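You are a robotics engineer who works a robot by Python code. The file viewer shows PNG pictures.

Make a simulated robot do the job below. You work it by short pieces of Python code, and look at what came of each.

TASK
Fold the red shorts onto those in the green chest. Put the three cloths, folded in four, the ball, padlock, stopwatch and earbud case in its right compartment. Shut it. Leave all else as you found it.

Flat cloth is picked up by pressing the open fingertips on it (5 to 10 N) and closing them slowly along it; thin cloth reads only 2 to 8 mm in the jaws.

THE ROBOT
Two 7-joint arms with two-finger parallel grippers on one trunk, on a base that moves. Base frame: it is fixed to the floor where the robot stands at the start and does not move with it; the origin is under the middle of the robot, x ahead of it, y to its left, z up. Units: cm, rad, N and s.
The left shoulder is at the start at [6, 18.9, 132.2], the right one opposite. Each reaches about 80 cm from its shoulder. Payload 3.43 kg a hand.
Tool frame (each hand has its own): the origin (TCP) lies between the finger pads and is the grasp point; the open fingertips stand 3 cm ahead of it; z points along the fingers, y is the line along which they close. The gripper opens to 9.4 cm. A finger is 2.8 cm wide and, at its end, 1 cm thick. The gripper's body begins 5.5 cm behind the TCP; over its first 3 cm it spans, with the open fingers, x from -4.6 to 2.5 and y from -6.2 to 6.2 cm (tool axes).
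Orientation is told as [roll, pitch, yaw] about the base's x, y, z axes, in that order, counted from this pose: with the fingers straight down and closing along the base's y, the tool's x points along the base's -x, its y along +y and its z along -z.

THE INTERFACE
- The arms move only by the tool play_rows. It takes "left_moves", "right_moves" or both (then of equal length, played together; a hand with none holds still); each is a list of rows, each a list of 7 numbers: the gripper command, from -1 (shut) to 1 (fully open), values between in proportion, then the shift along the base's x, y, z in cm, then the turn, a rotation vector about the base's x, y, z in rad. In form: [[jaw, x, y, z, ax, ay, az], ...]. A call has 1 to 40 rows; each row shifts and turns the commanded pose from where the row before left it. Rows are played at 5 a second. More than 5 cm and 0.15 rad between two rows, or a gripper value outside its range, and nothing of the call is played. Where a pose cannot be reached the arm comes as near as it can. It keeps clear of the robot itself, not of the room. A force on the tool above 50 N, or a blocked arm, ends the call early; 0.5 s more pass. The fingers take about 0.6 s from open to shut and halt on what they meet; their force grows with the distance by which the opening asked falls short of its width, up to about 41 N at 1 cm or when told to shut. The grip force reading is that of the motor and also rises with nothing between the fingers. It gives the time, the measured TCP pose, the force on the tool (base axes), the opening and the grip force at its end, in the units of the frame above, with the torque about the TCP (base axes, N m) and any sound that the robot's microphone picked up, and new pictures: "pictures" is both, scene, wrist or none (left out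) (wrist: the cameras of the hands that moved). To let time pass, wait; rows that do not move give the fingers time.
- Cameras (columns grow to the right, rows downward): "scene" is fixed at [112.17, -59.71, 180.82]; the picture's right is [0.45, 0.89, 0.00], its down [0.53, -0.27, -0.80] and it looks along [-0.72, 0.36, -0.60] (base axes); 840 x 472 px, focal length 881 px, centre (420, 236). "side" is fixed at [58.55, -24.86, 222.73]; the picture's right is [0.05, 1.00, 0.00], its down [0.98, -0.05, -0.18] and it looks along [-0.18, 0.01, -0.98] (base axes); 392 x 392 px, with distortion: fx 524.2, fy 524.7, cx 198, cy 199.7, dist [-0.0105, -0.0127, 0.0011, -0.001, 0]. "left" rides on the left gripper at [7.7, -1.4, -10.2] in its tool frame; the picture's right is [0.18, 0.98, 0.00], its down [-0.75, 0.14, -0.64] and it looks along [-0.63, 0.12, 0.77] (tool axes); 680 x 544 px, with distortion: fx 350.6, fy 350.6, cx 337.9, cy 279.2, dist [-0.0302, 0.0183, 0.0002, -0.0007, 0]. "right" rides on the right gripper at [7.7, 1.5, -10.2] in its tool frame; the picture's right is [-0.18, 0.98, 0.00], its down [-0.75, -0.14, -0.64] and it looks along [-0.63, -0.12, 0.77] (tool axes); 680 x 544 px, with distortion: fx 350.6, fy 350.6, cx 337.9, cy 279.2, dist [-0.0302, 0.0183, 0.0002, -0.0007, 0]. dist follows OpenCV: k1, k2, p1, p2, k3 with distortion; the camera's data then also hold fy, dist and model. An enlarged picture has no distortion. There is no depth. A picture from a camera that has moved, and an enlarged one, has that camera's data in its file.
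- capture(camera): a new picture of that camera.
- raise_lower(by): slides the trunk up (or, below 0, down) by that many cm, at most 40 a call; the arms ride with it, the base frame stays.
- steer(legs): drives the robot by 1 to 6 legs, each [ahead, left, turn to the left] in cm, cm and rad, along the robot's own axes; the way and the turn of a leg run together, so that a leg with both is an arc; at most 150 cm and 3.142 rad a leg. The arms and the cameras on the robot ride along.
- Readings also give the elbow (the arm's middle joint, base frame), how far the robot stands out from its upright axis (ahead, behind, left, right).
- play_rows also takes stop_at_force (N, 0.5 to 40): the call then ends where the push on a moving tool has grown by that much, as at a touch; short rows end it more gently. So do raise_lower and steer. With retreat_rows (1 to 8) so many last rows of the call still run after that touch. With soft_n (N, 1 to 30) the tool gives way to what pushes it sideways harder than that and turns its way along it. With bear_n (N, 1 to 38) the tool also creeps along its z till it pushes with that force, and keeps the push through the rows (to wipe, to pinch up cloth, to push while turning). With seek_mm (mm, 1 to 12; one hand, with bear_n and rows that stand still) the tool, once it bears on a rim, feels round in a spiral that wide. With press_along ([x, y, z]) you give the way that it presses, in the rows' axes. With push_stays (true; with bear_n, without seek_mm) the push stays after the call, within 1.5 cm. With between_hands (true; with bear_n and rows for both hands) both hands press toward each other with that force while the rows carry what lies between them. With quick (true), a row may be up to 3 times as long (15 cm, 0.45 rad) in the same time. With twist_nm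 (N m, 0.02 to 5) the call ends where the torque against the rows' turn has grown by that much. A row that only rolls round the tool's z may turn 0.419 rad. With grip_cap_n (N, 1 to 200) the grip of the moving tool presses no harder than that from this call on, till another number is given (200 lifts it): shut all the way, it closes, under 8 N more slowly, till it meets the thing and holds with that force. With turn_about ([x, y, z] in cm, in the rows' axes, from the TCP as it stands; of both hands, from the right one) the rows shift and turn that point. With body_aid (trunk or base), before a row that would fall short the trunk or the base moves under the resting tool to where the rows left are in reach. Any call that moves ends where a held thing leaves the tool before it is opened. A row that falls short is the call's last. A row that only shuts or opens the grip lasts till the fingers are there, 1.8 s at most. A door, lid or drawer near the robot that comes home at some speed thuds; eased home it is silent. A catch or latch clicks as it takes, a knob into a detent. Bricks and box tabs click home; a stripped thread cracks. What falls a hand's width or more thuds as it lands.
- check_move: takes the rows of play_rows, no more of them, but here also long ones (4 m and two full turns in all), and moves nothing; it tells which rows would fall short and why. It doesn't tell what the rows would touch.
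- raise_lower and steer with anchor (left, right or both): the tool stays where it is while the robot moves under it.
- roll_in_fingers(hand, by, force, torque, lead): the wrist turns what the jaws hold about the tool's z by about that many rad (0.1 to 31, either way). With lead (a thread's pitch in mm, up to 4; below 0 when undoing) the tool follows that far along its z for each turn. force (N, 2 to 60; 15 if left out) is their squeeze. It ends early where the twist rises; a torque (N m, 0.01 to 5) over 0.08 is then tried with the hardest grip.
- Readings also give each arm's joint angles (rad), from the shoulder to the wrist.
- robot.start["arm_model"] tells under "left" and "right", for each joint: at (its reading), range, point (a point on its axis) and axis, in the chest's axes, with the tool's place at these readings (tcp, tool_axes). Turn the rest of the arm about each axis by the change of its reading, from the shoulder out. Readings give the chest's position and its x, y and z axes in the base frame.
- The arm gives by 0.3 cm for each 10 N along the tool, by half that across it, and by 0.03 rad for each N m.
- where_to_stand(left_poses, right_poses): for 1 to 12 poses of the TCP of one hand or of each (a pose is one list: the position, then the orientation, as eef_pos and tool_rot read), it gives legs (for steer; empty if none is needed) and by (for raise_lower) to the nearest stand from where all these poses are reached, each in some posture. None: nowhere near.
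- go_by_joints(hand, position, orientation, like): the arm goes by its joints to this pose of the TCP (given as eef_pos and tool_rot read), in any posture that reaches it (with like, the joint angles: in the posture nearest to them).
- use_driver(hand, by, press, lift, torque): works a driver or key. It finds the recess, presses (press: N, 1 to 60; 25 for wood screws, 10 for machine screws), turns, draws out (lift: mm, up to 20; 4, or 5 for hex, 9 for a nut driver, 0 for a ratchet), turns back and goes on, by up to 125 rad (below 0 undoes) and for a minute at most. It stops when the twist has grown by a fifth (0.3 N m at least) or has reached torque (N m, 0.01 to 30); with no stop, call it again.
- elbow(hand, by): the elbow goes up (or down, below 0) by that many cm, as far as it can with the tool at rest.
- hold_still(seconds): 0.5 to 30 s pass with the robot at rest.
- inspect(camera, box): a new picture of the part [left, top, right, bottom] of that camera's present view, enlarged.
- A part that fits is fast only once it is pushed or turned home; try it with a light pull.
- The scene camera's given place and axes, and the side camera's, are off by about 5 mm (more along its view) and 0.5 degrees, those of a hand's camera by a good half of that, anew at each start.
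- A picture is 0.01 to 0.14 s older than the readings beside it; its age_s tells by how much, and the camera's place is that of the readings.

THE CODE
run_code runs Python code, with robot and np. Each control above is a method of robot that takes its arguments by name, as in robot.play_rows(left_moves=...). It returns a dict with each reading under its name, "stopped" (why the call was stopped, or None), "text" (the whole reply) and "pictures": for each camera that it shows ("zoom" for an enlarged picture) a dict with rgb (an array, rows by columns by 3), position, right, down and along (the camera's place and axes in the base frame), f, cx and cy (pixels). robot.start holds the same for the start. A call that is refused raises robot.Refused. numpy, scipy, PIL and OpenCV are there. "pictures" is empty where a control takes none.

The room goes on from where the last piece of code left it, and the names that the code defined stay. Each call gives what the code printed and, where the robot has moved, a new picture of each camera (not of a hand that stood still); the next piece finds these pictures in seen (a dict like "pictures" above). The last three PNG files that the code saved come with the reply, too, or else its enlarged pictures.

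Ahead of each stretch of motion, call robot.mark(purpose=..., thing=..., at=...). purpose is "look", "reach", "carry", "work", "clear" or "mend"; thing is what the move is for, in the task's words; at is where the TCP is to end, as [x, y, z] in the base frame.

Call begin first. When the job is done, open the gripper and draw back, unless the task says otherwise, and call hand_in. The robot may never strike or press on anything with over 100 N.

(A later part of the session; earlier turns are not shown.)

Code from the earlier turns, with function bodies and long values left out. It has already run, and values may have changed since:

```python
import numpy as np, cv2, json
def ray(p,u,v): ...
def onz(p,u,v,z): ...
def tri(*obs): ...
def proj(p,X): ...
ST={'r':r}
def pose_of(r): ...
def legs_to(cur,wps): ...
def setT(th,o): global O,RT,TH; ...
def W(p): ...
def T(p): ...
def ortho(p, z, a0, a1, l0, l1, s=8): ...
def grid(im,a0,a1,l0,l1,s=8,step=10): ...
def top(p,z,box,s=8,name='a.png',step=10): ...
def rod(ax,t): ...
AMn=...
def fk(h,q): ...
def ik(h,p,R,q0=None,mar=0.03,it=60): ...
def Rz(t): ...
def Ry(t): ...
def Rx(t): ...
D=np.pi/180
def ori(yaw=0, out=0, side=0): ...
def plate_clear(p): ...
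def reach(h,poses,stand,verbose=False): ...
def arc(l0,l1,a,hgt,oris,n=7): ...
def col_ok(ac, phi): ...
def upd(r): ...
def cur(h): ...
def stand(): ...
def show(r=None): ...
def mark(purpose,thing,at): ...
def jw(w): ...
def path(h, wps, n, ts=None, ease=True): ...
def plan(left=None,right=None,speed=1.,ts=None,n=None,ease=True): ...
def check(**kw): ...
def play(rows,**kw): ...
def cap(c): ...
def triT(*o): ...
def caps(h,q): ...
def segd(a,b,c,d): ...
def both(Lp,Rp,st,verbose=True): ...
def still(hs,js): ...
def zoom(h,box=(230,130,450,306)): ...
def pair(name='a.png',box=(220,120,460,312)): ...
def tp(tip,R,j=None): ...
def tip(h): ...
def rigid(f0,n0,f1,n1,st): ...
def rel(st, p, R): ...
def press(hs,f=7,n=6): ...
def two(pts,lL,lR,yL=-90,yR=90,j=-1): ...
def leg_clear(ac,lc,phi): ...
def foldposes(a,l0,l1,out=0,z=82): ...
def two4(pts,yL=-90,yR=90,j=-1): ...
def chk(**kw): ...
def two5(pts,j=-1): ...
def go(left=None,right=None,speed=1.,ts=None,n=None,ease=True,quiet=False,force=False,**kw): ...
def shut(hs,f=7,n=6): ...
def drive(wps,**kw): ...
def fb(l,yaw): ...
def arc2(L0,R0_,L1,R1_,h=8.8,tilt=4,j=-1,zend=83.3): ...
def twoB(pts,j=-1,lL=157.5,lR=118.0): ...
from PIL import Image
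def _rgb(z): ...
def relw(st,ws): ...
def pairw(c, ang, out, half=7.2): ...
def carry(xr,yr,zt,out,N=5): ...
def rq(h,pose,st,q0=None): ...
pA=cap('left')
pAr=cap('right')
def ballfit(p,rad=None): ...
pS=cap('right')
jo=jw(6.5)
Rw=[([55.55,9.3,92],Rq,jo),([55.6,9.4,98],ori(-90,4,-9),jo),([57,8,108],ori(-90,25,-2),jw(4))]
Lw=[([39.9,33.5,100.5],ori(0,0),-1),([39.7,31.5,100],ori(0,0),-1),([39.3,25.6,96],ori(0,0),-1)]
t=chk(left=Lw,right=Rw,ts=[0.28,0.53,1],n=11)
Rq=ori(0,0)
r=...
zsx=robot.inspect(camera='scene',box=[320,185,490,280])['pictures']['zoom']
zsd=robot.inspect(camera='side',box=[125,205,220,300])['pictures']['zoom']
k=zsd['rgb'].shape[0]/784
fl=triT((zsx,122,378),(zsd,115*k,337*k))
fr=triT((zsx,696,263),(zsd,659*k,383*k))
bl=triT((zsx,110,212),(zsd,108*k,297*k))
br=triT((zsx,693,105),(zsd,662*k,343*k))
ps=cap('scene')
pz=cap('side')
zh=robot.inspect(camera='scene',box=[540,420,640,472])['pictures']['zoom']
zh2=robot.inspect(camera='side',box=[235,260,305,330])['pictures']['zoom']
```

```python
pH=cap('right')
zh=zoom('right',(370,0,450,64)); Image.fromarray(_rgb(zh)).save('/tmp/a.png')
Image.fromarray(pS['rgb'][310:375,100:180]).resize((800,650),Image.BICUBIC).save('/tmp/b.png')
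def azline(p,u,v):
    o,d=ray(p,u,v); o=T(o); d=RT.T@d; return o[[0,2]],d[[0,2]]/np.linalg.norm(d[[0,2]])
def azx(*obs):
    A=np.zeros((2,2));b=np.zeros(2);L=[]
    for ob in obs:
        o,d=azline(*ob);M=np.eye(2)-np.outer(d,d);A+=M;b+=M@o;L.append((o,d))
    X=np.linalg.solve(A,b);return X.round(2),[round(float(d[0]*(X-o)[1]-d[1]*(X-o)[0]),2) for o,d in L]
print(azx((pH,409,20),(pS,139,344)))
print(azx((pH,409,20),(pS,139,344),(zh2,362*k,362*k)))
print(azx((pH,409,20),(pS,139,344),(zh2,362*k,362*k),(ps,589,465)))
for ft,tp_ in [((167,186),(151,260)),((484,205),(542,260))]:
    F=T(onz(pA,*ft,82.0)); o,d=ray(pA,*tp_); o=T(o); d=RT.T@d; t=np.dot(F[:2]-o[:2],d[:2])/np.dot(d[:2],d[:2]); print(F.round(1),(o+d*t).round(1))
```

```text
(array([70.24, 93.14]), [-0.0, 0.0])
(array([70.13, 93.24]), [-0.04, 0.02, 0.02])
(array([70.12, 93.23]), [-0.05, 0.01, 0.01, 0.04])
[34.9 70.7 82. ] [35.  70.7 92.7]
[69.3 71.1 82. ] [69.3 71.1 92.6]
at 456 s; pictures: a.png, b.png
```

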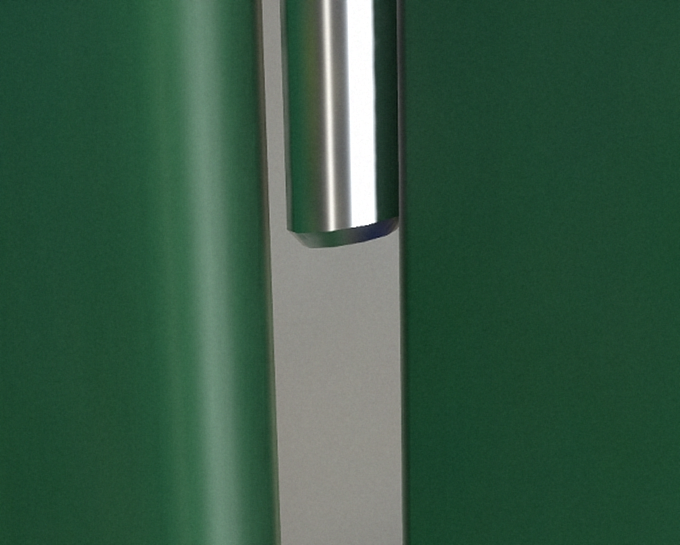

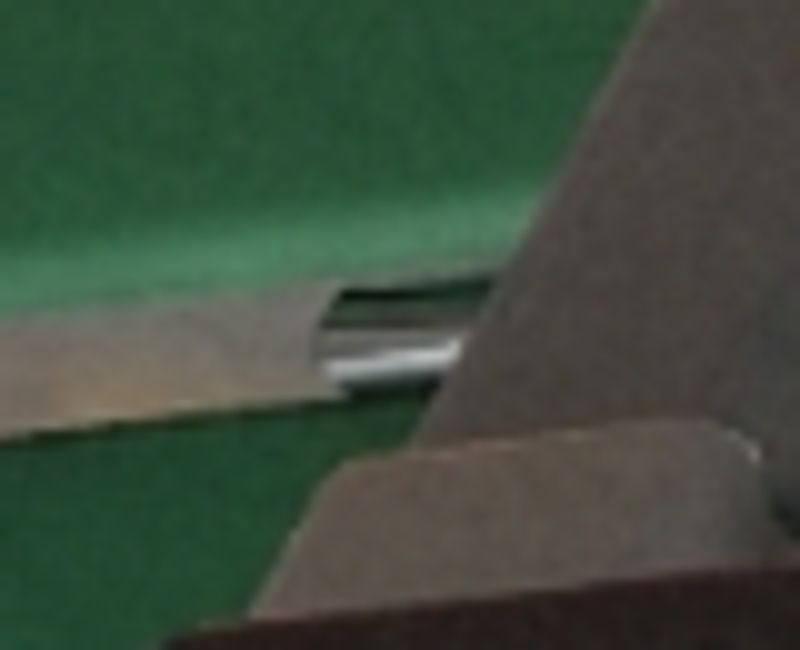

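```python
Hn=np.array([70.2,93.2]); bar=np.array([76.3,37.3,131.9]); Rad=np.linalg.norm(bar[[0,2]]-Hn); al0=np.degrees(np.arctan2(bar[2]-Hn[1],Hn[0]-bar[0])); print(Rad,al0)
def lidpose(al,o0=66,dep=1.2,rad=None,l=37.3,j=-1,H=None):
    H=Hn if H is None else H; rad=Rad if rad is None else rad
    out=np.interp(al,[0,25,50,75,99],[27,38,50,o0-6,o0]); R=ori(-90,out)
    b=np.array([H[0]-rad*np.cos(al*D),l,H[1]+rad*np.sin(al*D)]); return (b-R[:,2]*dep,R,j)
jo=jw(7.0); jh=jw(2.8)
for o0 in (66,74,82):
    g=lidpose(al0,o0,j=jh); pre=(g[0]-g[1][:,2]*8,g[1],jh)
    Rw=[([57.2,8.3,108.5],ori(-90,26,-2),jh),([59,13,114],ori(-90,36,0),jh),([64,27,128],ori(-90,o0-8,0),jh),pre]
    Lw=[([39.35,25.6,93],ori(0,0),jo),([38,28,101],ori(0,0),jo),([29,47,106],ori(0,0),jo),([23,60,108],ori(0,0),jo)]
    print(o0,chk(left=Lw,right=Rw,ts=[0.17,0.36,0.72,1],n=18)[:300])
    arcw=[g]+[lidpose(a_,o0) for a_ in (88,75,62,50,37,25,12,0,-2)]
    print('  ',chk(left=Lw+[Lw[-1]]*len(arcw),right=Rw+arcw,ts=list(np.array([0.17,0.36,0.72,1])*0.42)+list(np.linspace(0.48,1,len(arcw))),n=40)[:400])
    print(both([w[:2] for w in Lw+[Lw[-1]]*len(arcw)],[w[:2] for w in Rw+arcw],tuple(stand()),verbose=False).round(1).T)
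```

```text
39.17779983613169 98.95742072897072
66 every row is in reach
   right hand would fall short: row 19, 29, 30, 31, 32, 33, 34, 35, 39 (row 19: the arm is stretched; short by 3.4 cm and 0.0 rad; another posture of the arm reaches the last pose; with body_aid the robot looks for a place from which the rows are in reach)
[[ 0.   0.   0.   0.   0.   0.   0.   0.   0.   0.   0.   0.   0.   0. ]
 [ 0.   0.   0.   0.   2.9  3.  11.5 19.7 26.3 31.6 33.8 32.9 29.2 28.3]
 [17.5 15.7  8.6  8.2  8.2  8.2  8.2  8.2  8.2  8.2  8.2  8.2  8.2  8.2]
 [33.5 33.6 34.2 34.  32.  28.5 27.8 26.4 23.5 15.9 10.   7.1  7.   7.1]
 [ 9.6  9.3 18.2 22.6 22.9 21.4 20.  18.  15.5 12.2  9.5 10.7 13.  13.3]]
74 every row is in reach
   right hand would fall short: row 19, 29, 30, 31, 32, 33, 34, 36 (row 19: the arm is stretched; short by 0.5 cm and 0.0 rad; another posture of the arm reaches the last pose; with body_aid the robot looks for a place from which the rows are in reach)
[[ 0.   0.   0.   0.   0.   0.   0.   0.   0.   0.   0.   0.   0.   0. ]
 [ 0.   0.   0.   0.   0.9  3.1  8.2 11.6 14.6 18.3 20.9 21.7 20.9 20.8]
 [17.5 15.7  8.6  8.2  8.2  8.2  8.2  8.2  8.2  8.2  8.2  8.2  8.2  8.2]
 [33.5 33.6 34.  33.5 31.  28.2 28.4 28.4 23.5 15.9 10.   7.1  7.   7.1]
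 [ 9.6  9.3 17.6 22.6 22.7 20.6 18.1 16.1 13.8  9.9  6.8  2.7  4.1  4.5]]
82 every row is in reach
   right hand would fall short: row 30, 31, 32, 33, 34, 36 (row 30: joint 2, 7 at its end (1 is at the shoulder); short by 4.2 cm and 0.035 rad; another posture of the arm reaches the last pose; with body_aid the robot looks for a place from which the rows are in reach)
[[ 0.   0.   0.   0.   0.   0.   0.   0.   0.   0.   0.   0.   0.   0. ]
 [ 0.   0.   0.   0.   0.   0.   0.   0.   0.   0.   0.   0.   0.   0. ]
 [17.5 15.7  8.6  8.2  8.2  8.2  8.2  8.2  8.2  8.2  8.2  8.2  8.2  8.2]
 [33.5 33.6 32.8 32.3 30.8 32.5 31.2 28.9 23.5 15.9 10.   7.1  4.8  4.8]
 [ 9.6  9.3 16.4 22.5 22.8 22.6 19.8 16.9 12.8  9.8  6.7  6.7 10.9 11.3]]
at 456 s; pictures: scene, side
```

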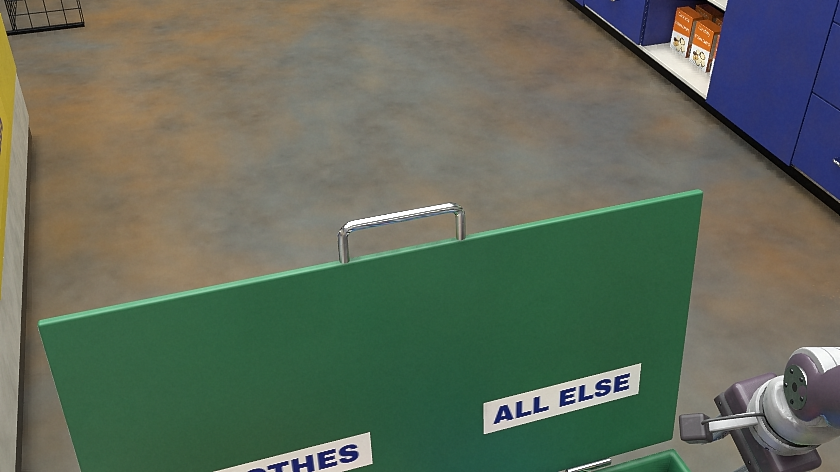

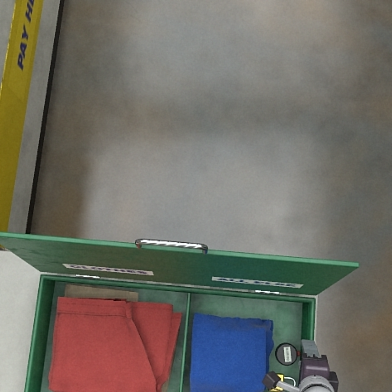

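```python
def arcposes(yaw,outs,dep=1.2,side=0):
    P=[]
    for al in [al0,90,80,70,60,50,40,30,20,10,0,-2]:
        out=np.interp(al,[0,25,50,75,99],outs); R=ori(yaw,out)
        b=np.array([Hn[0]-Rad*np.cos(al*D),37.3,Hn[1]+Rad*np.sin(al*D)]); P.append((b-R[:,2]*dep,R))
    return P
def evalarc(h,P,st,q0):
    ac,lc,phi,zc=st;Rr=Rz(phi*D);q=np.array(q0,float);E=[];Q=[];C=[]
    # lead in
    for p,R in P:
        pc=Rr.T@(np.array(p,float)-[ac,lc,zc]);Rc=Rr.T@R
        q,e,pts=ik(h,pc,Rc,q,it=80);E.append(e);Q.append(q)
        C.append(min([plate_clear(pts[5])-4.5,plate_clear(pts[4])-4.5,plate_clear((pts[4]+pts[5])/2)-4.5]))
    Q=np.array(Q);m=AMn[h];mar=np.minimum(Q-m['lo'],m['hi']-Q).min(0)
    return max(E),min(C),mar,np.abs(np.diff(Q,axis=0)).max(),Q
print(AMn['right']['lo'],AMn['right']['hi'])
qr=ST['r']['right_joint angles']; res=[]
for h,yaw,q0,lcs in [('right',-90,[0,1.2,0.1,1.0,0,-0.6,1.5],(36.3,48,56)),('right',90,[0,1.2,0.1,1.0,0,-0.6,-1.5],(36.3,48,56)),('left',-90,[-0.3,1.2,0.1,1.0,0,-0.6,-1.5],(36.3,))]:
  for lc in lcs:
    for ac in (-4.6,-9):
      for zc in (126,132,138):
        for outs in ([22,32,45,60,72],[15,25,40,56,72]):
            e,c,mar,dq,Q=evalarc(h,arcposes(yaw,outs),(ac,lc,0,zc),q0)
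            res.append((h,yaw,lc,ac,zc,outs[0],round(e,2),round(c,1),round(mar.min(),2),int(mar.argmin())+1,round(dq,2)))
for x in res:
    if x[6]<0.1: print(x)
```

```text
[-2.25 -0.31 -0.45  0.03 -2.86 -2.01 -3.  ] [2.25 2.71 1.66 2.57 2.86 0.96 3.  ]
('right', -90, 36.3, -4.6, 126, 22, np.float64(0.02), np.float64(6.0), np.float64(0.17), 3, np.float64(0.64))
('right', -90, 36.3, -4.6, 126, 15, np.float64(0.03), np.float64(8.6), np.float64(0.18), 3, np.float64(0.61))
('right', -90, 36.3, -4.6, 132, 22, np.float64(0.02), np.float64(5.7), np.float64(0.21), 3, np.float64(0.49))
('right', -90, 36.3, -4.6, 132, 15, np.float64(0.03), np.float64(8.2), np.float64(0.21), 3, np.float64(0.47))
('right', -90, 36.3, -4.6, 138, 22, np.float64(0.02), np.float64(5.7), np.float64(0.24), 3, np.float64(0.46))
('right', -90, 36.3, -4.6, 138, 15, np.float64(0.02), np.float64(8.2), np.float64(0.24), 3, np.float64(0.44))
('right', -90, 48, -4.6, 126, 22, np.float64(0.03), np.float64(7.0), np.float64(0.23), 3, np.float64(0.48))
('right', -90, 48, -4.6, 126, 15, np.float64(0.03), np.float64(9.1), np.float64(0.1), 3, np.float64(0.45))
('right', -90, 48, -4.6, 132, 22, np.float64(0.02), np.float64(6.7), np.float64(0.24), 4, np.float64(0.33))
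('right', -90, 48, -4.6, 132, 15, np.float64(0.03), np.float64(9.1), np.float64(0.29), 3, np.float64(0.33))
('right', -90, 48, -4.6, 138, 22, np.float64(0.02), np.float64(6.7), np.float64(0.37), 4, np.float64(0.32))
('right', -90, 48, -4.6, 138, 15, np.float64(0.03), np.float64(9.1), np.float64(0.41), 4, np.float64(0.32))
('right', -90, 48, -9, 138, 22, np.float64(0.03), np.float64(9.6), np.float64(0.03), 3, np.float64(1.28))
('right', -90, 48, -9, 138, 15, np.float64(0.03), np.float64(11.2), np.float64(0.09), 3, np.float64(1.18))
('right', -90, 56, -4.6, 126, 22, np.float64(0.03), np.float64(9.0), np.float64(0.18), 4, np.float64(0.34))
('right', -90, 56, -4.6, 126, 15, np.float64(0.03), np.float64(11.6), np.float64(0.23), 4, np.float64(0.32))
('right', -90, 56, -4.6, 132, 22, np.float64(0.01), np.float64(8.7), np.float64(0.23), 4, np.float64(0.32))
('right', -90, 56, -4.6, 132, 15, np.float64(0.01), np.float64(11.2), np.float64(0.28), 4, np.float64(0.31))
('right', -90, 56, -4.6, 138, 22, np.float64(0.01), np.float64(8.7), np.float64(0.33), 4, np.float64(0.32))
('right', -90, 56, -4.6, 138, 15, np.float64(0.01), np.float64(11.2), np.float64(0.36), 4, np.float64(0.31))
('right', -90, 56, -9, 132, 22, np.float64(0.02), np.float64(13.1), np.float64(0.26), 3, np.float64(0.59))
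('right', -90, 56, -9, 132, 15, np.float64(0.02), np.float64(15.6), np.float64(0.26), 3, np.float64(0.57))
('right', -90, 56, -9, 138, 22, np.float64(0.03), np.float64(13.1), np.float64(0.3), 3, np.float64(0.53))
('right', -90, 56, -9, 138, 15, np.float64(0.03), np.float64(15.6), np.float64(0.3), 3, np.float64(0.52))
('right', 90, 36.3, -4.6, 138, 22, np.float64(0.02), np.float64(5.7), np.float64(0.08), 7, np.float64(0.46))
('right', 90, 36.3, -4.6, 138, 15, np.float64(0.02), np.float64(8.2), np.float64(0.08), 7, np.float64(0.45))
('right', 90, 48, -4.6, 132, 22, np.float64(0.02), np.float64(6.7), np.float64(0.24), 4, np.float64(0.33))
('right', 90, 48, -4.6, 132, 15, np.float64(0.03), np.float64(9.1), np.float64(0.29), 3, np.float64(0.33))
('right', 90, 48, -4.6, 138, 22, np.float64(0.02), np.float64(6.7), np.float64(0.37), 4, np.float64(0.32))
('right', 90, 48, -4.6, 138, 15, np.float64(0.03), np.float64(9.1), np.float64(0.41), 4, np.float64(0.32))
('right', 90, 56, -4.6, 126, 22, np.float64(0.02), np.float64(9.0), np.float64(0.18), 4, np.float64(0.34))
('right', 90, 56, -4.6, 126, 15, np.float64(0.03), np.float64(11.6), np.float64(0.23), 4, np.float64(0.32))
('right', 90, 56, -4.6, 132, 22, np.float64(0.01), np.float64(8.7), np.float64(0.23), 4, np.float64(0.32))
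('right', 90, 56, -4.6, 132, 15, np.float64(0.01), np.float64(11.2), np.float64(0.28), 4, np.float64(0.31))
('right', 90, 56, -4.6, 138, 22, np.float64(0.01), np.float64(8.7), np.float64(0.33), 4, np.float64(0.32))
('right', 90, 56, -4.6, 138, 15, np.float64(0.01), np.float64(11.2), np.float64(0.36), 4, np.float64(0.31))
('right', 90, 56, -9, 132, 22, np.float64(0.02), np.float64(13.1), np.float64(0.26), 3, np.float64(0.59))
('right', 90, 56, -9, 132, 15, np.float64(0.02), np.float64(15.6), np.float64(0.26), 3, np.float64(0.57))
('right', 90, 56, -9, 138, 22, np.float64(0.02), np.float64(13.1), np.float64(0.31), 3, np.float64(0.53))
('right', 90, 56, -9, 138, 15, np.float64(0.02), np.float64(15.6), np.float64(0.31), 3, np.float64(0.51))
('left', -90, 36.3, -4.6, 138, 22, np.float64(0.02), np.float64(5.7), np.float64(0.24), 7, np.float64(0.41))
('left', -90, 36.3, -4.6, 138, 15, np.float64(0.02), np.float64(8.1), np.float64(0.24), 7, np.float64(0.41))
at 456 s; pictures: none, as the robot has not moved
```

```python
def lidpose(al,outs=(19,29,43,58,72),dep=1.2,rad=None,l=37.3,j=-1,H=None):
    H=Hn if H is None else H; rad=Rad if rad is None else rad
    R=ori(-90,np.interp(al,[0,25,50,75,99],outs))
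    b=np.array([H[0]-rad*np.cos(al*D),l,H[1]+rad*np.sin(al*D)]); return (b-R[:,2]*dep,R,j)
def sh(ws,d): return [(np.array(w[0],float)+d,w[1],w[2]) for w in ws]
for dl in (0,10):
  for outs in [(19,29,43,58,72),(19,29,45,62,78)]:
    g=lidpose(al0,outs,j=jh); pre=(g[0]-g[1][:,2]*8,g[1],jh)
    Rw=[([58.5,12+dl,126],ori(-90,34,-1),jh),([64,27+dl/3,131],ori(-90,58,0),jh),pre]
    Lw=[([37,32+dl,104],ori(0,0),jo),([28,50+dl,106],ori(0,0),jo),([23,62+dl,107],ori(0,0),jo)]
    arcw=[g]+[lidpose(a_,outs) for a_ in (88,75,62,50,37,25,12,0,-2)]
    d=np.array([0,-dl,-16.])
    print(dl,outs,chk(left=sh(Lw+[Lw[-1]]*len(arcw),d),right=sh(Rw+arcw,d),ts=list(np.array([0.3,0.7,1])*0.32)+list(np.linspace(0.39,1,len(arcw))),n=40)[:400])
```

```text
0 (19, 29, 43, 58, 72) right hand would fall short: row 27, 28, 30, 32, 33, 35 (row 27: joint 2, 7 at its end (1 is at the shoulder); short by 2.2 cm and 0.035 rad; another posture of the arm reaches the last pose; with body_aid the robot looks for a place from which the rows are in reach)
0 (19, 29, 45, 62, 78) right hand would fall short: row 13, 33 (row 13: joint 4, 7 at its end (1 is at the shoulder); short by 1.9 cm and 0.105 rad; another posture of the arm reaches the last pose; with body_aid the robot looks for a place from which the rows are in reach)
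10 (19, 29, 43, 58, 72) every row is in reach
10 (19, 29, 45, 62, 78) every row is in reach
at 456 s; pictures: scene, side
```

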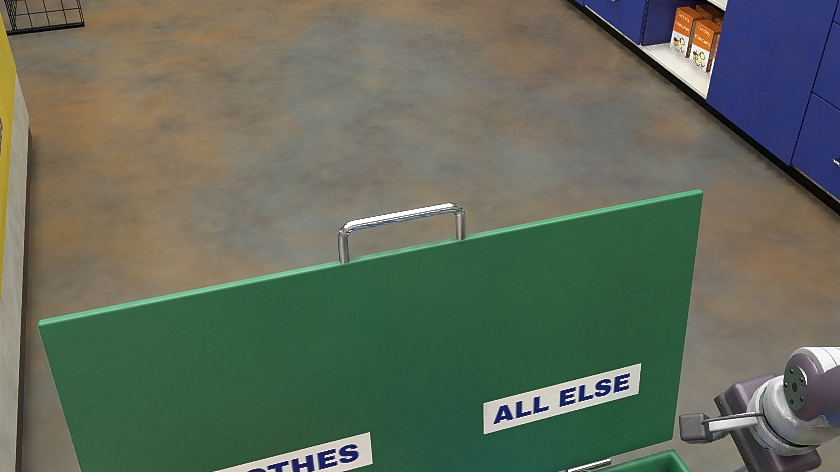

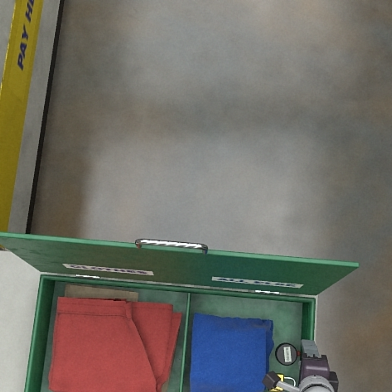

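```python
mark('clear','earbud case',[39.4,25.6,103])
r=play({'left_moves':[[jo,0,0,0,0,0,0]]})
r=upd(robot.raise_lower(by=16)); show()
```

```text
t 459.4 stopped None stand [ -4.62  36.29   0.02 136.65]
  left [ 39.36  25.65 102.8 ] dir [ 0.  0. -1.] y [0. 1. 0.] w 7.02 grip 0.0 F [-0.24  0.27 -0.3 ] q [-0.66  1.06  0.31  1.2  -0.    0.57  0.66]
  right [ 57.09   7.91 123.96] dir [ 0.42 -0.04 -0.91] y [0.91 0.02 0.42] w 4.05 grip 0.1 F [-0.82 -0.62  0.3 ] q [0.18 0.64 0.25 1.35 0.08 0.47 1.32]
  > stops so far: 1
at 459 s; pictures: scene, right, left, side
```

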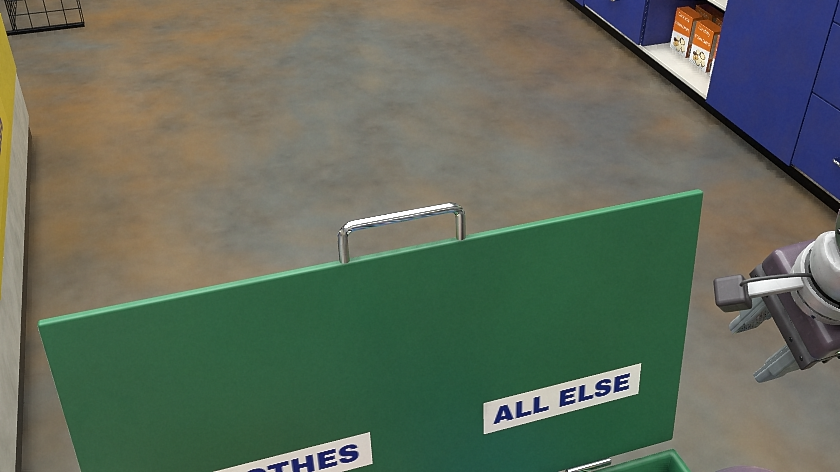

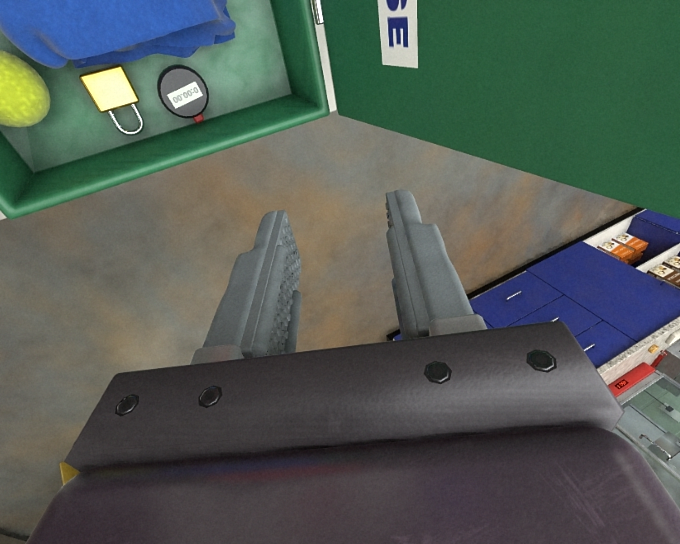

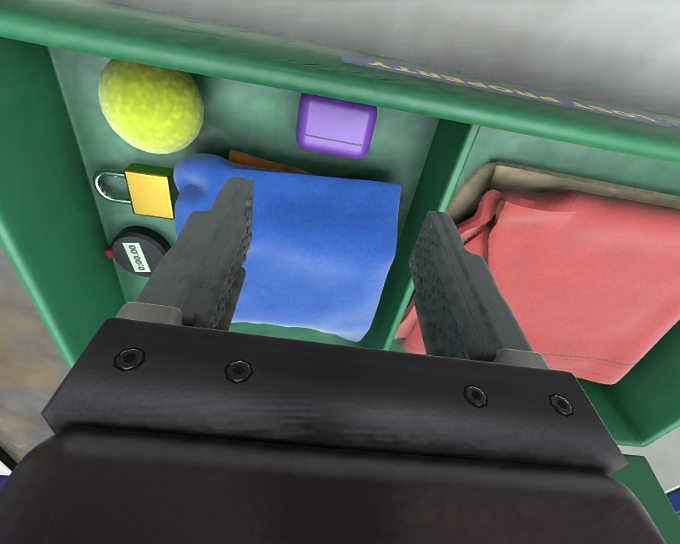

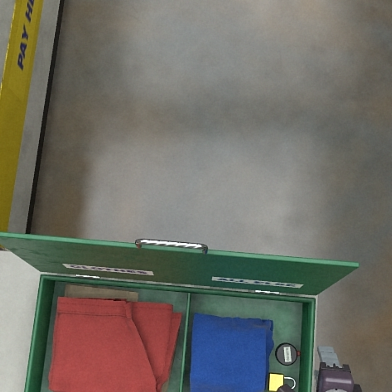

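```python
pF1=cap('left')
mark('reach','chest lid',[75.2,37.3,132.3])
r=drive([(-4.6,50,0)])
pF2=cap('left')
outs=(19,29,44,60,75)
g=lidpose(al0,outs,j=jh); pre=(g[0]-g[1][:,2]*7,g[1],jh)
Rw=[([59,25.5,127],ori(-90,38,-1),jh),([64,33,132],ori(-90,61,0),jh),pre]
Lw=[([36,46,104],ori(0,0),jo),([28,63,106],ori(0,0),jo),([23.5,74,107],ori(0,0),jo)]
arcw=[g]+[lidpose(a_,outs) for a_ in (88,75,62,50,37,25,12,0,-2)]
print(chk(left=Lw+[Lw[-1]]*len(arcw),right=Rw+arcw,ts=list(np.array([0.3,0.7,1])*0.32)+list(np.linspace(0.39,1,len(arcw))),n=40)[:400])
Image.fromarray(np.hstack([pF1['rgb'],pF2['rgb']])).save('/tmp/a.png')
```

```text
t 461.4 stopped None stand [ -4.78  49.83   0.14 136.65]
  left [ 39.32  39.19 102.82] dir [ 0. -0. -1.] y [0.01 1.   0.  ] w 7.02 grip 0.1 F [-0.34  0.26 -0.3 ] q [-0.66  1.06  0.31  1.2  -0.    0.57  0.66]
  right [ 57.02  21.5  123.99] dir [ 0.42 -0.04 -0.91] y [0.91 0.02 0.42] w 4.05 grip 0.1 F [-0.5  -0.78 -0.2 ] q [0.18 0.64 0.25 1.35 0.08 0.47 1.32]
  > stops so far: 1
every row is in reach
at 461 s; pictures: scene, right, left, side, a.png
```

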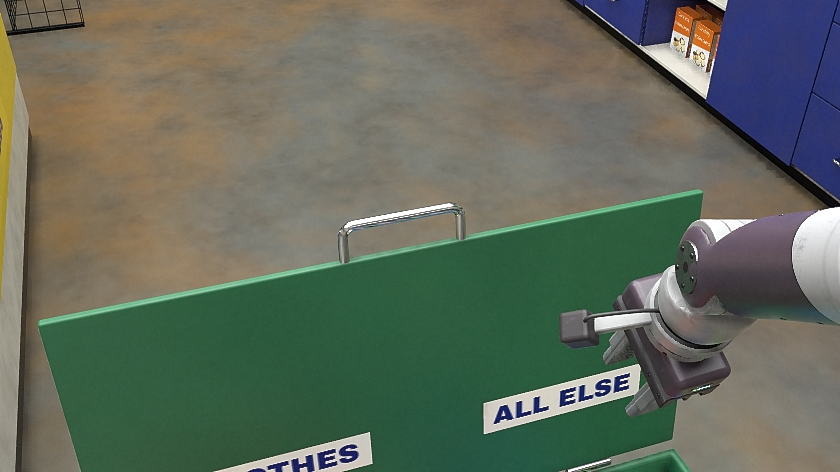

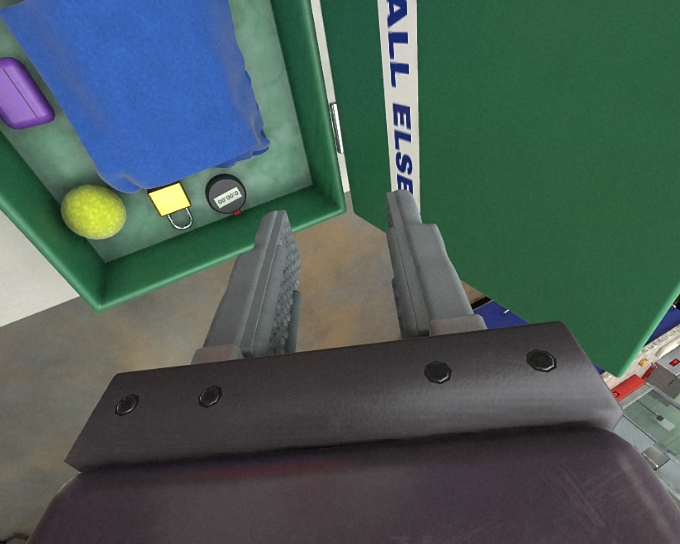

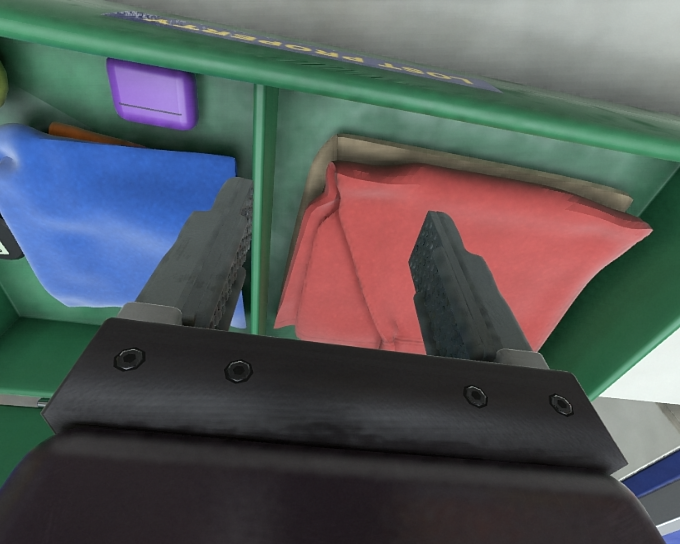

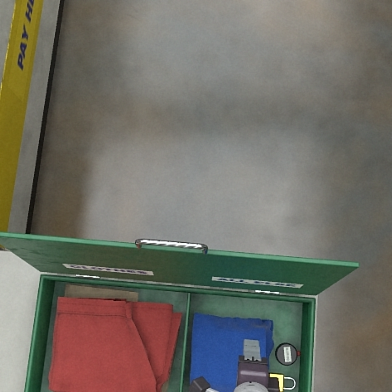

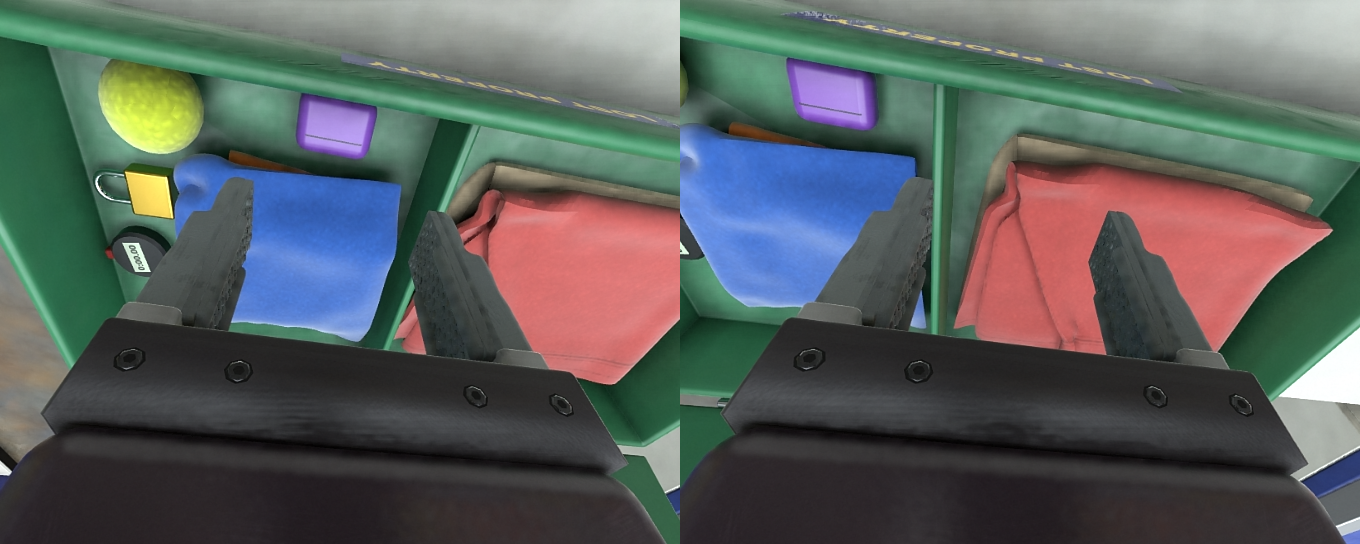

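```python
print('shorts near right',triT((pF1,494,190),(pF2,332,161)))
print('blue near left',triT((pF1,400,184),(pF2,235,157)))
print('shorts near left',triT((pF2,652,230),(pAr,419,153)))
r=go(left=Lw,right=Rw,ts=[0.3,0.7,1],n=14)
pG=cap('right'); zg=zoom('right',(220,60,460,252)); Image.fromarray(_rgb(zg)).save('/tmp/a.png')
```

```text
shorts near right (array([41.77, 39.2 , 86.25]), [0.04, 0.04])
blue near left (array([43.05, 31.6 , 85.55]), [0.08, 0.08])
shorts near left (array([42.36, 67.66, 87.1 ]), [0.02, 0.02])
t 465.4 stopped None stand [ -4.79  49.81   0.02 136.52]
  left [ 23.55  74.06 107.03] dir [-0. -0. -1.] y [-0.  1. -0.] w 7.02 grip 0.1 F [-0.03  0.2  -0.1 ] q [ 0.24  0.4   0.73  2.12 -0.02 -0.1  -0.22]
  right [ 68.34  37.37 134.11] dir [ 0.97 -0.   -0.26] y [ 0.26 -0.    0.97] w 2.7 grip 0.1 F [-0.09 -0.82  0.1 ] q [-0.14  0.41  0.96  0.77  0.43 -0.33  1.2 ]
  > left joints allow a turn about the tool's z of: [5.585, -6.109]
  > right joints allow a turn about the tool's z of: [2.793, -4.363]
  > stops so far: 1
at 465 s; pictures: scene, right, left, side, a.png
```

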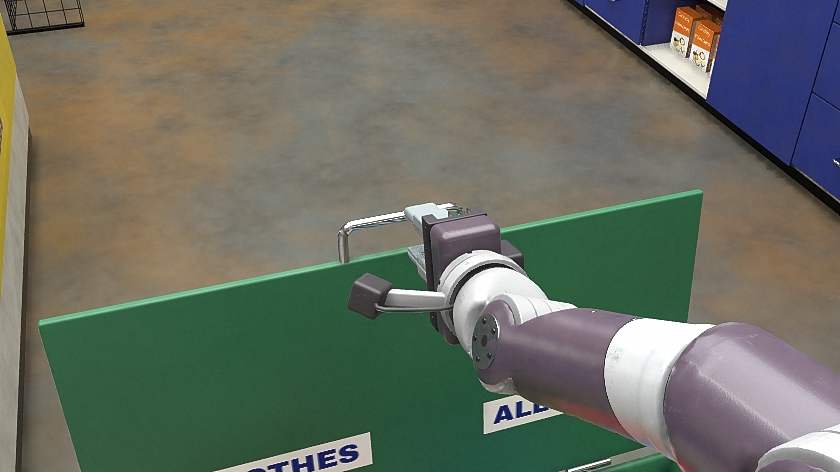

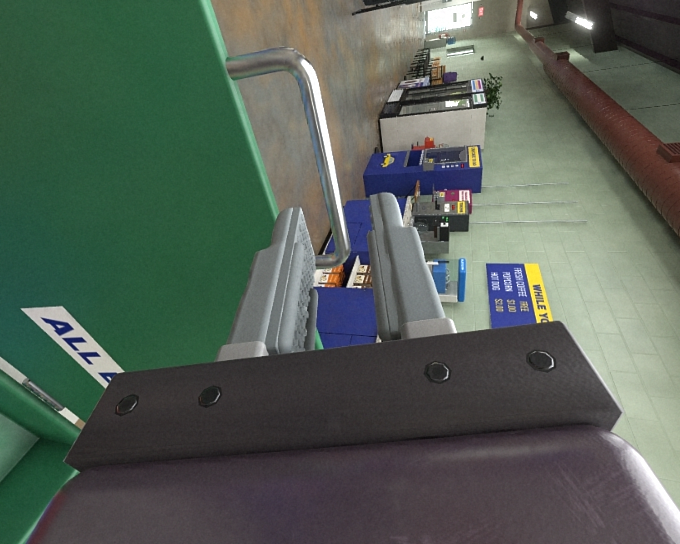

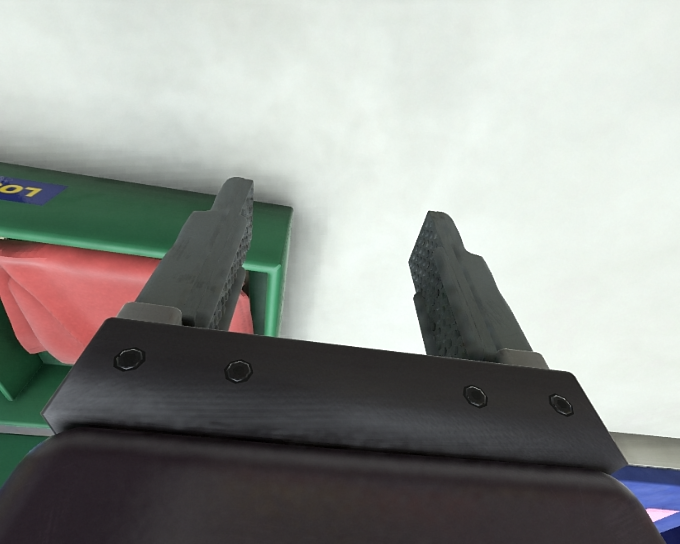

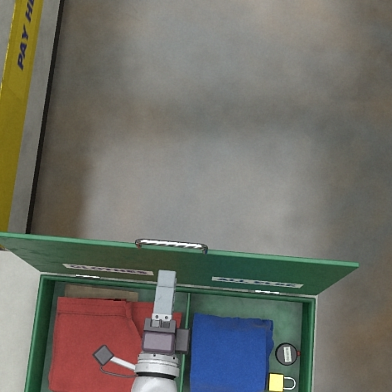

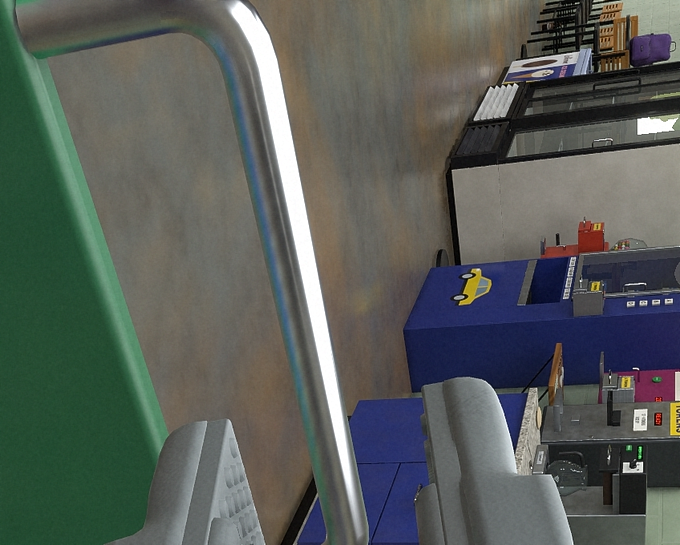

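```python
def rT(p,u,v):
    o,d=ray(p,u,v); return T(o),RT.T@d
o,d1=rT(pG,301,56); _,d2=rT(pG,343.5,258)
t=np.linalg.lstsq(np.c_[d1,-d2],np.array([0,12.0,0]),rcond=None)[0]; print(o+d1*t[0],o+d2*t[1])
for uv in [(310,100),(324,165),(338,232)]:
    oo,dd=azline(pG,*uv); print(uv,[ (a_,round(float(oo[1]+dd[1]*(a_-oo[0])/dd[0]),2)) for a_ in (76.0,76.5)])
print(azx((pG,324,165),(zsd,385*k,320*k)), azx((pG,324,165),(zsd,385*k,320*k),(zsx,400,159)))
print(azx((pG,229,68),(zsd,115*k,337*k),(zsx,122,378)))
```

```text
[ 76.96  43.11 131.04] [ 76.93  31.11 130.95]
(310, 100) [(76.0, 131.39), (76.5, 131.19)]
(324, 165) [(76.0, 131.37), (76.5, 131.18)]
(338, 232) [(76.0, 131.33), (76.5, 131.13)]
(array([ 76.23, 131.28]), [0.0, -0.0]) (array([ 76.27, 131.43]), [0.15, 0.05, -0.17])
(array([ 75.64, 128.02]), [0.11, 0.02, -0.12])
at 465 s; pictures: none, as the robot has not moved
```

```python
bar=np.array([76.5,37.2,131.2]); Hn=np.array([70.25,93.05]); Rad=np.linalg.norm(bar[[0,2]]-Hn); al0=np.degrees(np.arctan2(bar[2]-Hn[1],Hn[0]-bar[0])); print(Rad,al0)
g=lidpose(al0,outs,j=jw(2.5),l=37.2)
r=go(right=[(g[0]-g[1][:,2]*3.5,g[1],jw(2.5)),g],n=6)
if not r['stopped']:
    r=play({'right_moves':[[-1,0,0,0,0,0,0]]},grip_cap_n=20); show()
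    zg=zoom('right',(240,140,440,300)); Image.fromarray(_rgb(zg)).save('/tmp/a.png')
```

```text
38.65856955449851 99.30394601482618
t 467.1 stopped None stand [ -4.79  49.81   0.02 136.52]
  left [ 23.57  74.06 107.04] dir [-0. -0. -1.] y [-0.  1. -0.] w 7.02 grip 0.0 F [-0.35  0.35 -0.2 ] q [ 0.24  0.4   0.73  2.12 -0.02 -0.11 -0.22]
  right [ 75.35  37.21 131.47] dir [ 0.97 -0.   -0.26] y [ 0.26 -0.    0.97] w 2.4 grip 0.0 F [-0.35 -0.35 -0.3 ] q [-0.12  0.86  0.58  0.57  0.56 -0.21  1.05]
  > right joints allow a turn about the tool's z of: [3.142, -4.189]
  > stops so far: 1
t 468.0 stopped None stand [ -4.78  49.82   0.02 136.52]
  left [ 23.59  74.04 107.03] dir [-0. -0. -1.] y [-0.  1. -0.] w 7.02 grip 0.1 F [-0.34  0.26 -0.3 ] q [ 0.24  0.4   0.73  2.12 -0.02 -0.1  -0.22]
  right [ 75.42  37.21 131.46] dir [ 0.97 -0.   -0.26] y [ 0.26 -0.01  0.97] w 0.99 grip 21.6 F [ 0.83 -0.89  1.  ] q [-0.12  0.87  0.57  0.58  0.58 -0.21  1.04]
  > right joints allow a turn about the tool's z of: [3.142, -4.189]
  > stops so far: 1
at 468 s; pictures: scene, right, side, a.png
```

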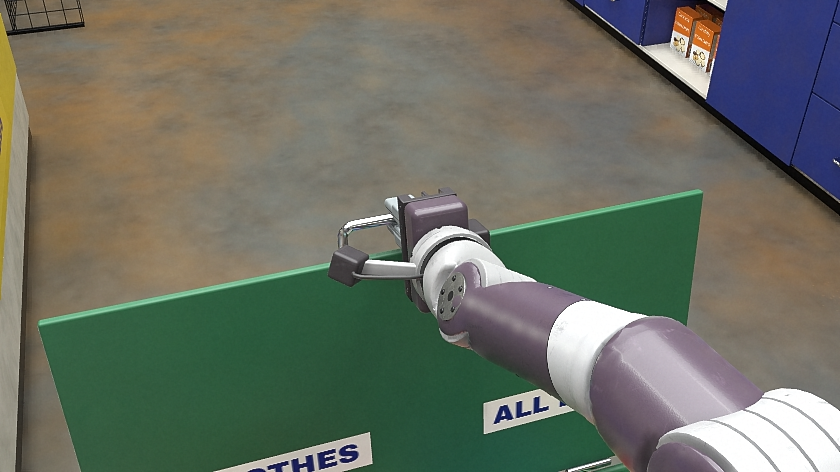

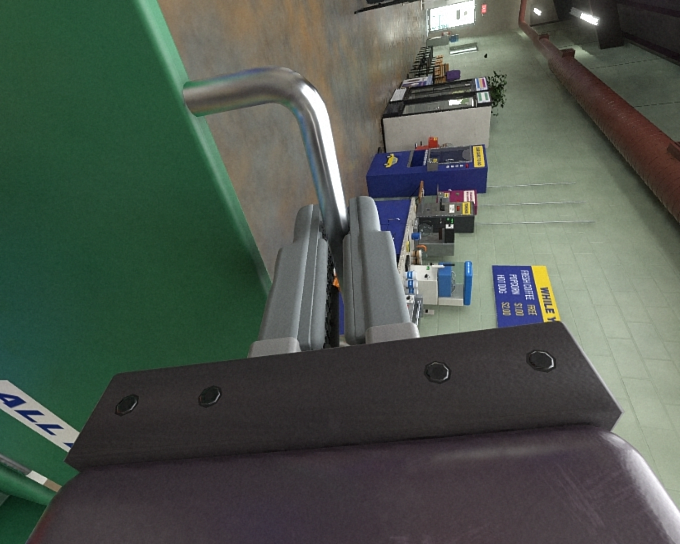

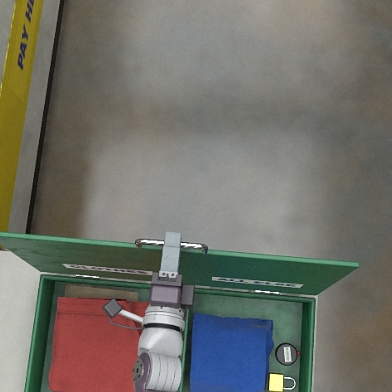

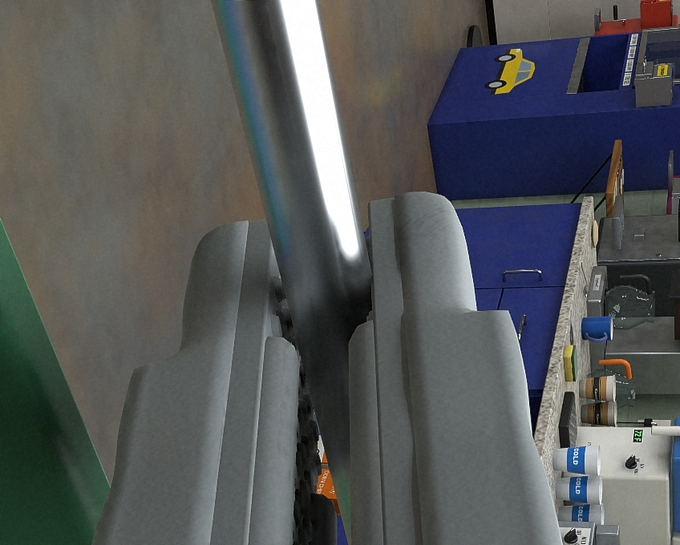

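```python
def bar_in(p,u,v):
    p_,R_=cur('right'); o,d=rT(p,u,v); o=R_.T@(o-p_); d=R_.T@d; return o+d*(5.95-o[0])/d[0]
pK=cap('right'); bi=bar_in(pK,305,81); print(bi)
dep=float(np.clip(bi[2],0.6,1.8)); p_,R_=cur('right'); b_=p_+R_[:,2]*dep
Rad=np.linalg.norm(b_[[0,2]]-Hn); al0=np.degrees(np.arctan2(b_[2]-Hn[1],Hn[0]-b_[0])); print(dep,Rad,al0)
def lidw(als,dep_=None,rad=None): return [lidpose(a_,outs,dep=dep if dep_ is None else dep_,rad=rad,l=37.2) for a_ in als]
def lidstate():
    p_,R_=cur('right'); b=p_+R_[:,2]*dep; v=b[[0,2]]-Hn; F=RT.T@np.array(ST['r']['right_wrist_force']); u=v/np.linalg.norm(v)
    print('alpha',round(np.degrees(np.arctan2(v[1],-v[0])),1),'r',np.linalg.norm(v).round(2),'F radial',(F[[0,2]]@u).round(1),'F opening-way',(F[[0,2]]@np.array([u[1],-u[0]])).round(1),'F l',F[1].round(1))
mark('work','chest lid',[31.3,37.2,94.3])
r=go(right=lidw([94,88,82,76,70,64,58]),n=14)
lidstate()
```

```text
[5.95 0.09 1.26]
1.2553905684675115 38.61222520124116 99.51096322644399
t 471.2 stopped None stand [ -4.79  49.81   0.02 136.5 ]
  left [ 23.48  73.96 107.05] dir [-0. -0. -1.] y [-0.  1. -0.] w 7.02 grip 0.1 F [-0.23  0.17 -0.3 ] q [ 0.24  0.4   0.73  2.12 -0.02 -0.1  -0.22]
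  right [ 48.59  37.13 126.76] dir [ 0.76  0.01 -0.65] y [ 0.65 -0.    0.76] w 0.99 grip 21.8 F [-1.92 -2.18  2.6 ] q [-0.19 -0.15  1.08  1.53  0.65 -0.23  1.06]
  > right joints allow a turn about the tool's z of: [2.443, -4.363]
  > stops so far: 1
alpha 57.8 r 38.87 F radial 3.2 F opening-way -0.2 F l -2.2
at 471 s; pictures: scene, right, side
```

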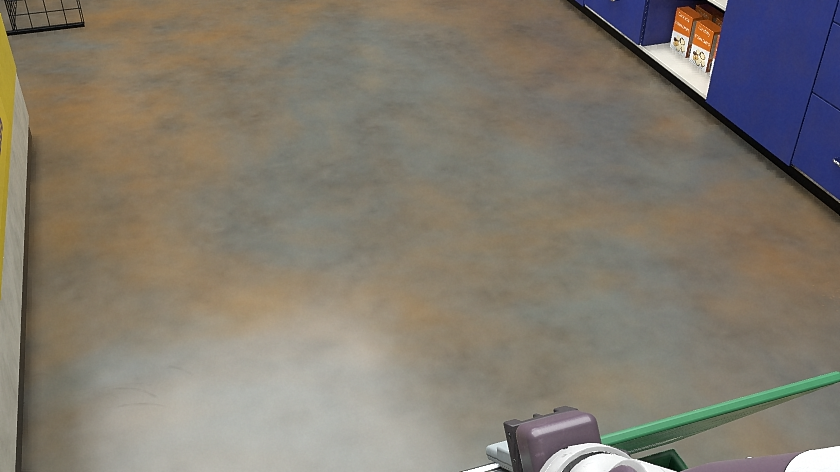

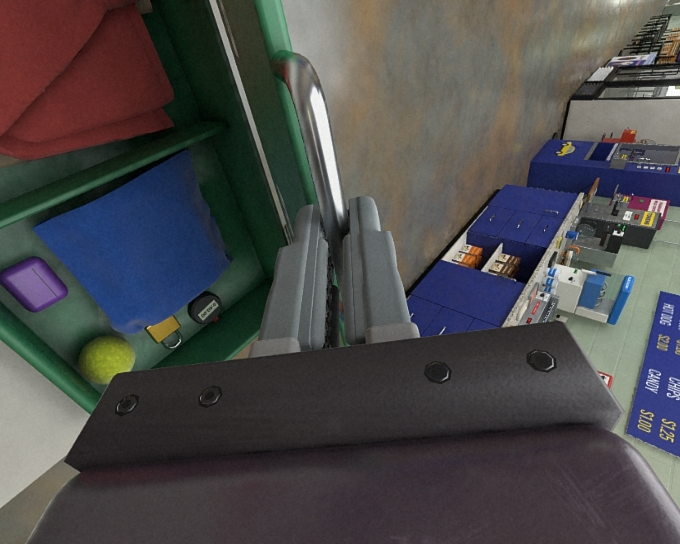

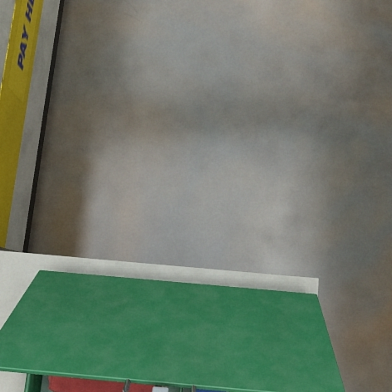

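```python
pK2=cap('right')
Image.fromarray(np.hstack([pK['rgb'][30:260,230:400],pK2['rgb'][30:260,230:400]])).resize((1360,920),Image.BICUBIC).save('/tmp/a.png')
for uv in [(301,58),(303,64),(305,70)]: print(uv,bar_in(pK2,*uv))
print(ST['r']['text'][:900])
```

```text
(301, 58) [ 5.95 -0.44  6.42]
(303, 64) [ 5.95 -0.22  4.66]
(305, 70) [ 5.95 -0.03  3.21]
t: 471.2
left_eef_pos: [96.57, -73.03, 107.05]
left_tool_rot: [-0.002, 0.003, 3.007]
left_wrist_force: [0.2, -0.2, -0.3]
left_moment: [0.02, 0.02, -0.02]
left_width: 7.02
left_grip_force: 0.1
left_joint angles: [0.241, 0.4, 0.728, 2.119, -0.016, -0.101, -0.222]
left_elbow: [97.19, -73.1, 154.9]
right_eef_pos: [76.76, -33.09, 126.76]
right_tool_rot: [0.869, 0.005, 1.437]
right_wrist_force: [2.2, 1.9, 2.6]
right_moment: [-0.46, 0.14, -0.13]
right_width: 0.99
right_grip_force: 21.8
right_joint angles: [-0.192, -0.152, 1.082, 1.534, 0.653, -0.232, 1.056]
right_elbow: [111.91, -34.1, 159.0]
right joints allow a turn about the tool's z of: [2.443, -4.363]
trunk travel left (down, up): [-93.8, 5.2]
robot x, y, heading: [127.89, -52.99, 3.004]
stands out: [57.0, 26.0, 30.0, 27.0]
chest position: [127.6, -52.92, 136.5]
chest axes: [[-0.9904, 0.1385, -0.0003], [-0.1385, -0.9904, 0.0002], [-0.0003,
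at 471 s; pictures: a.png
```

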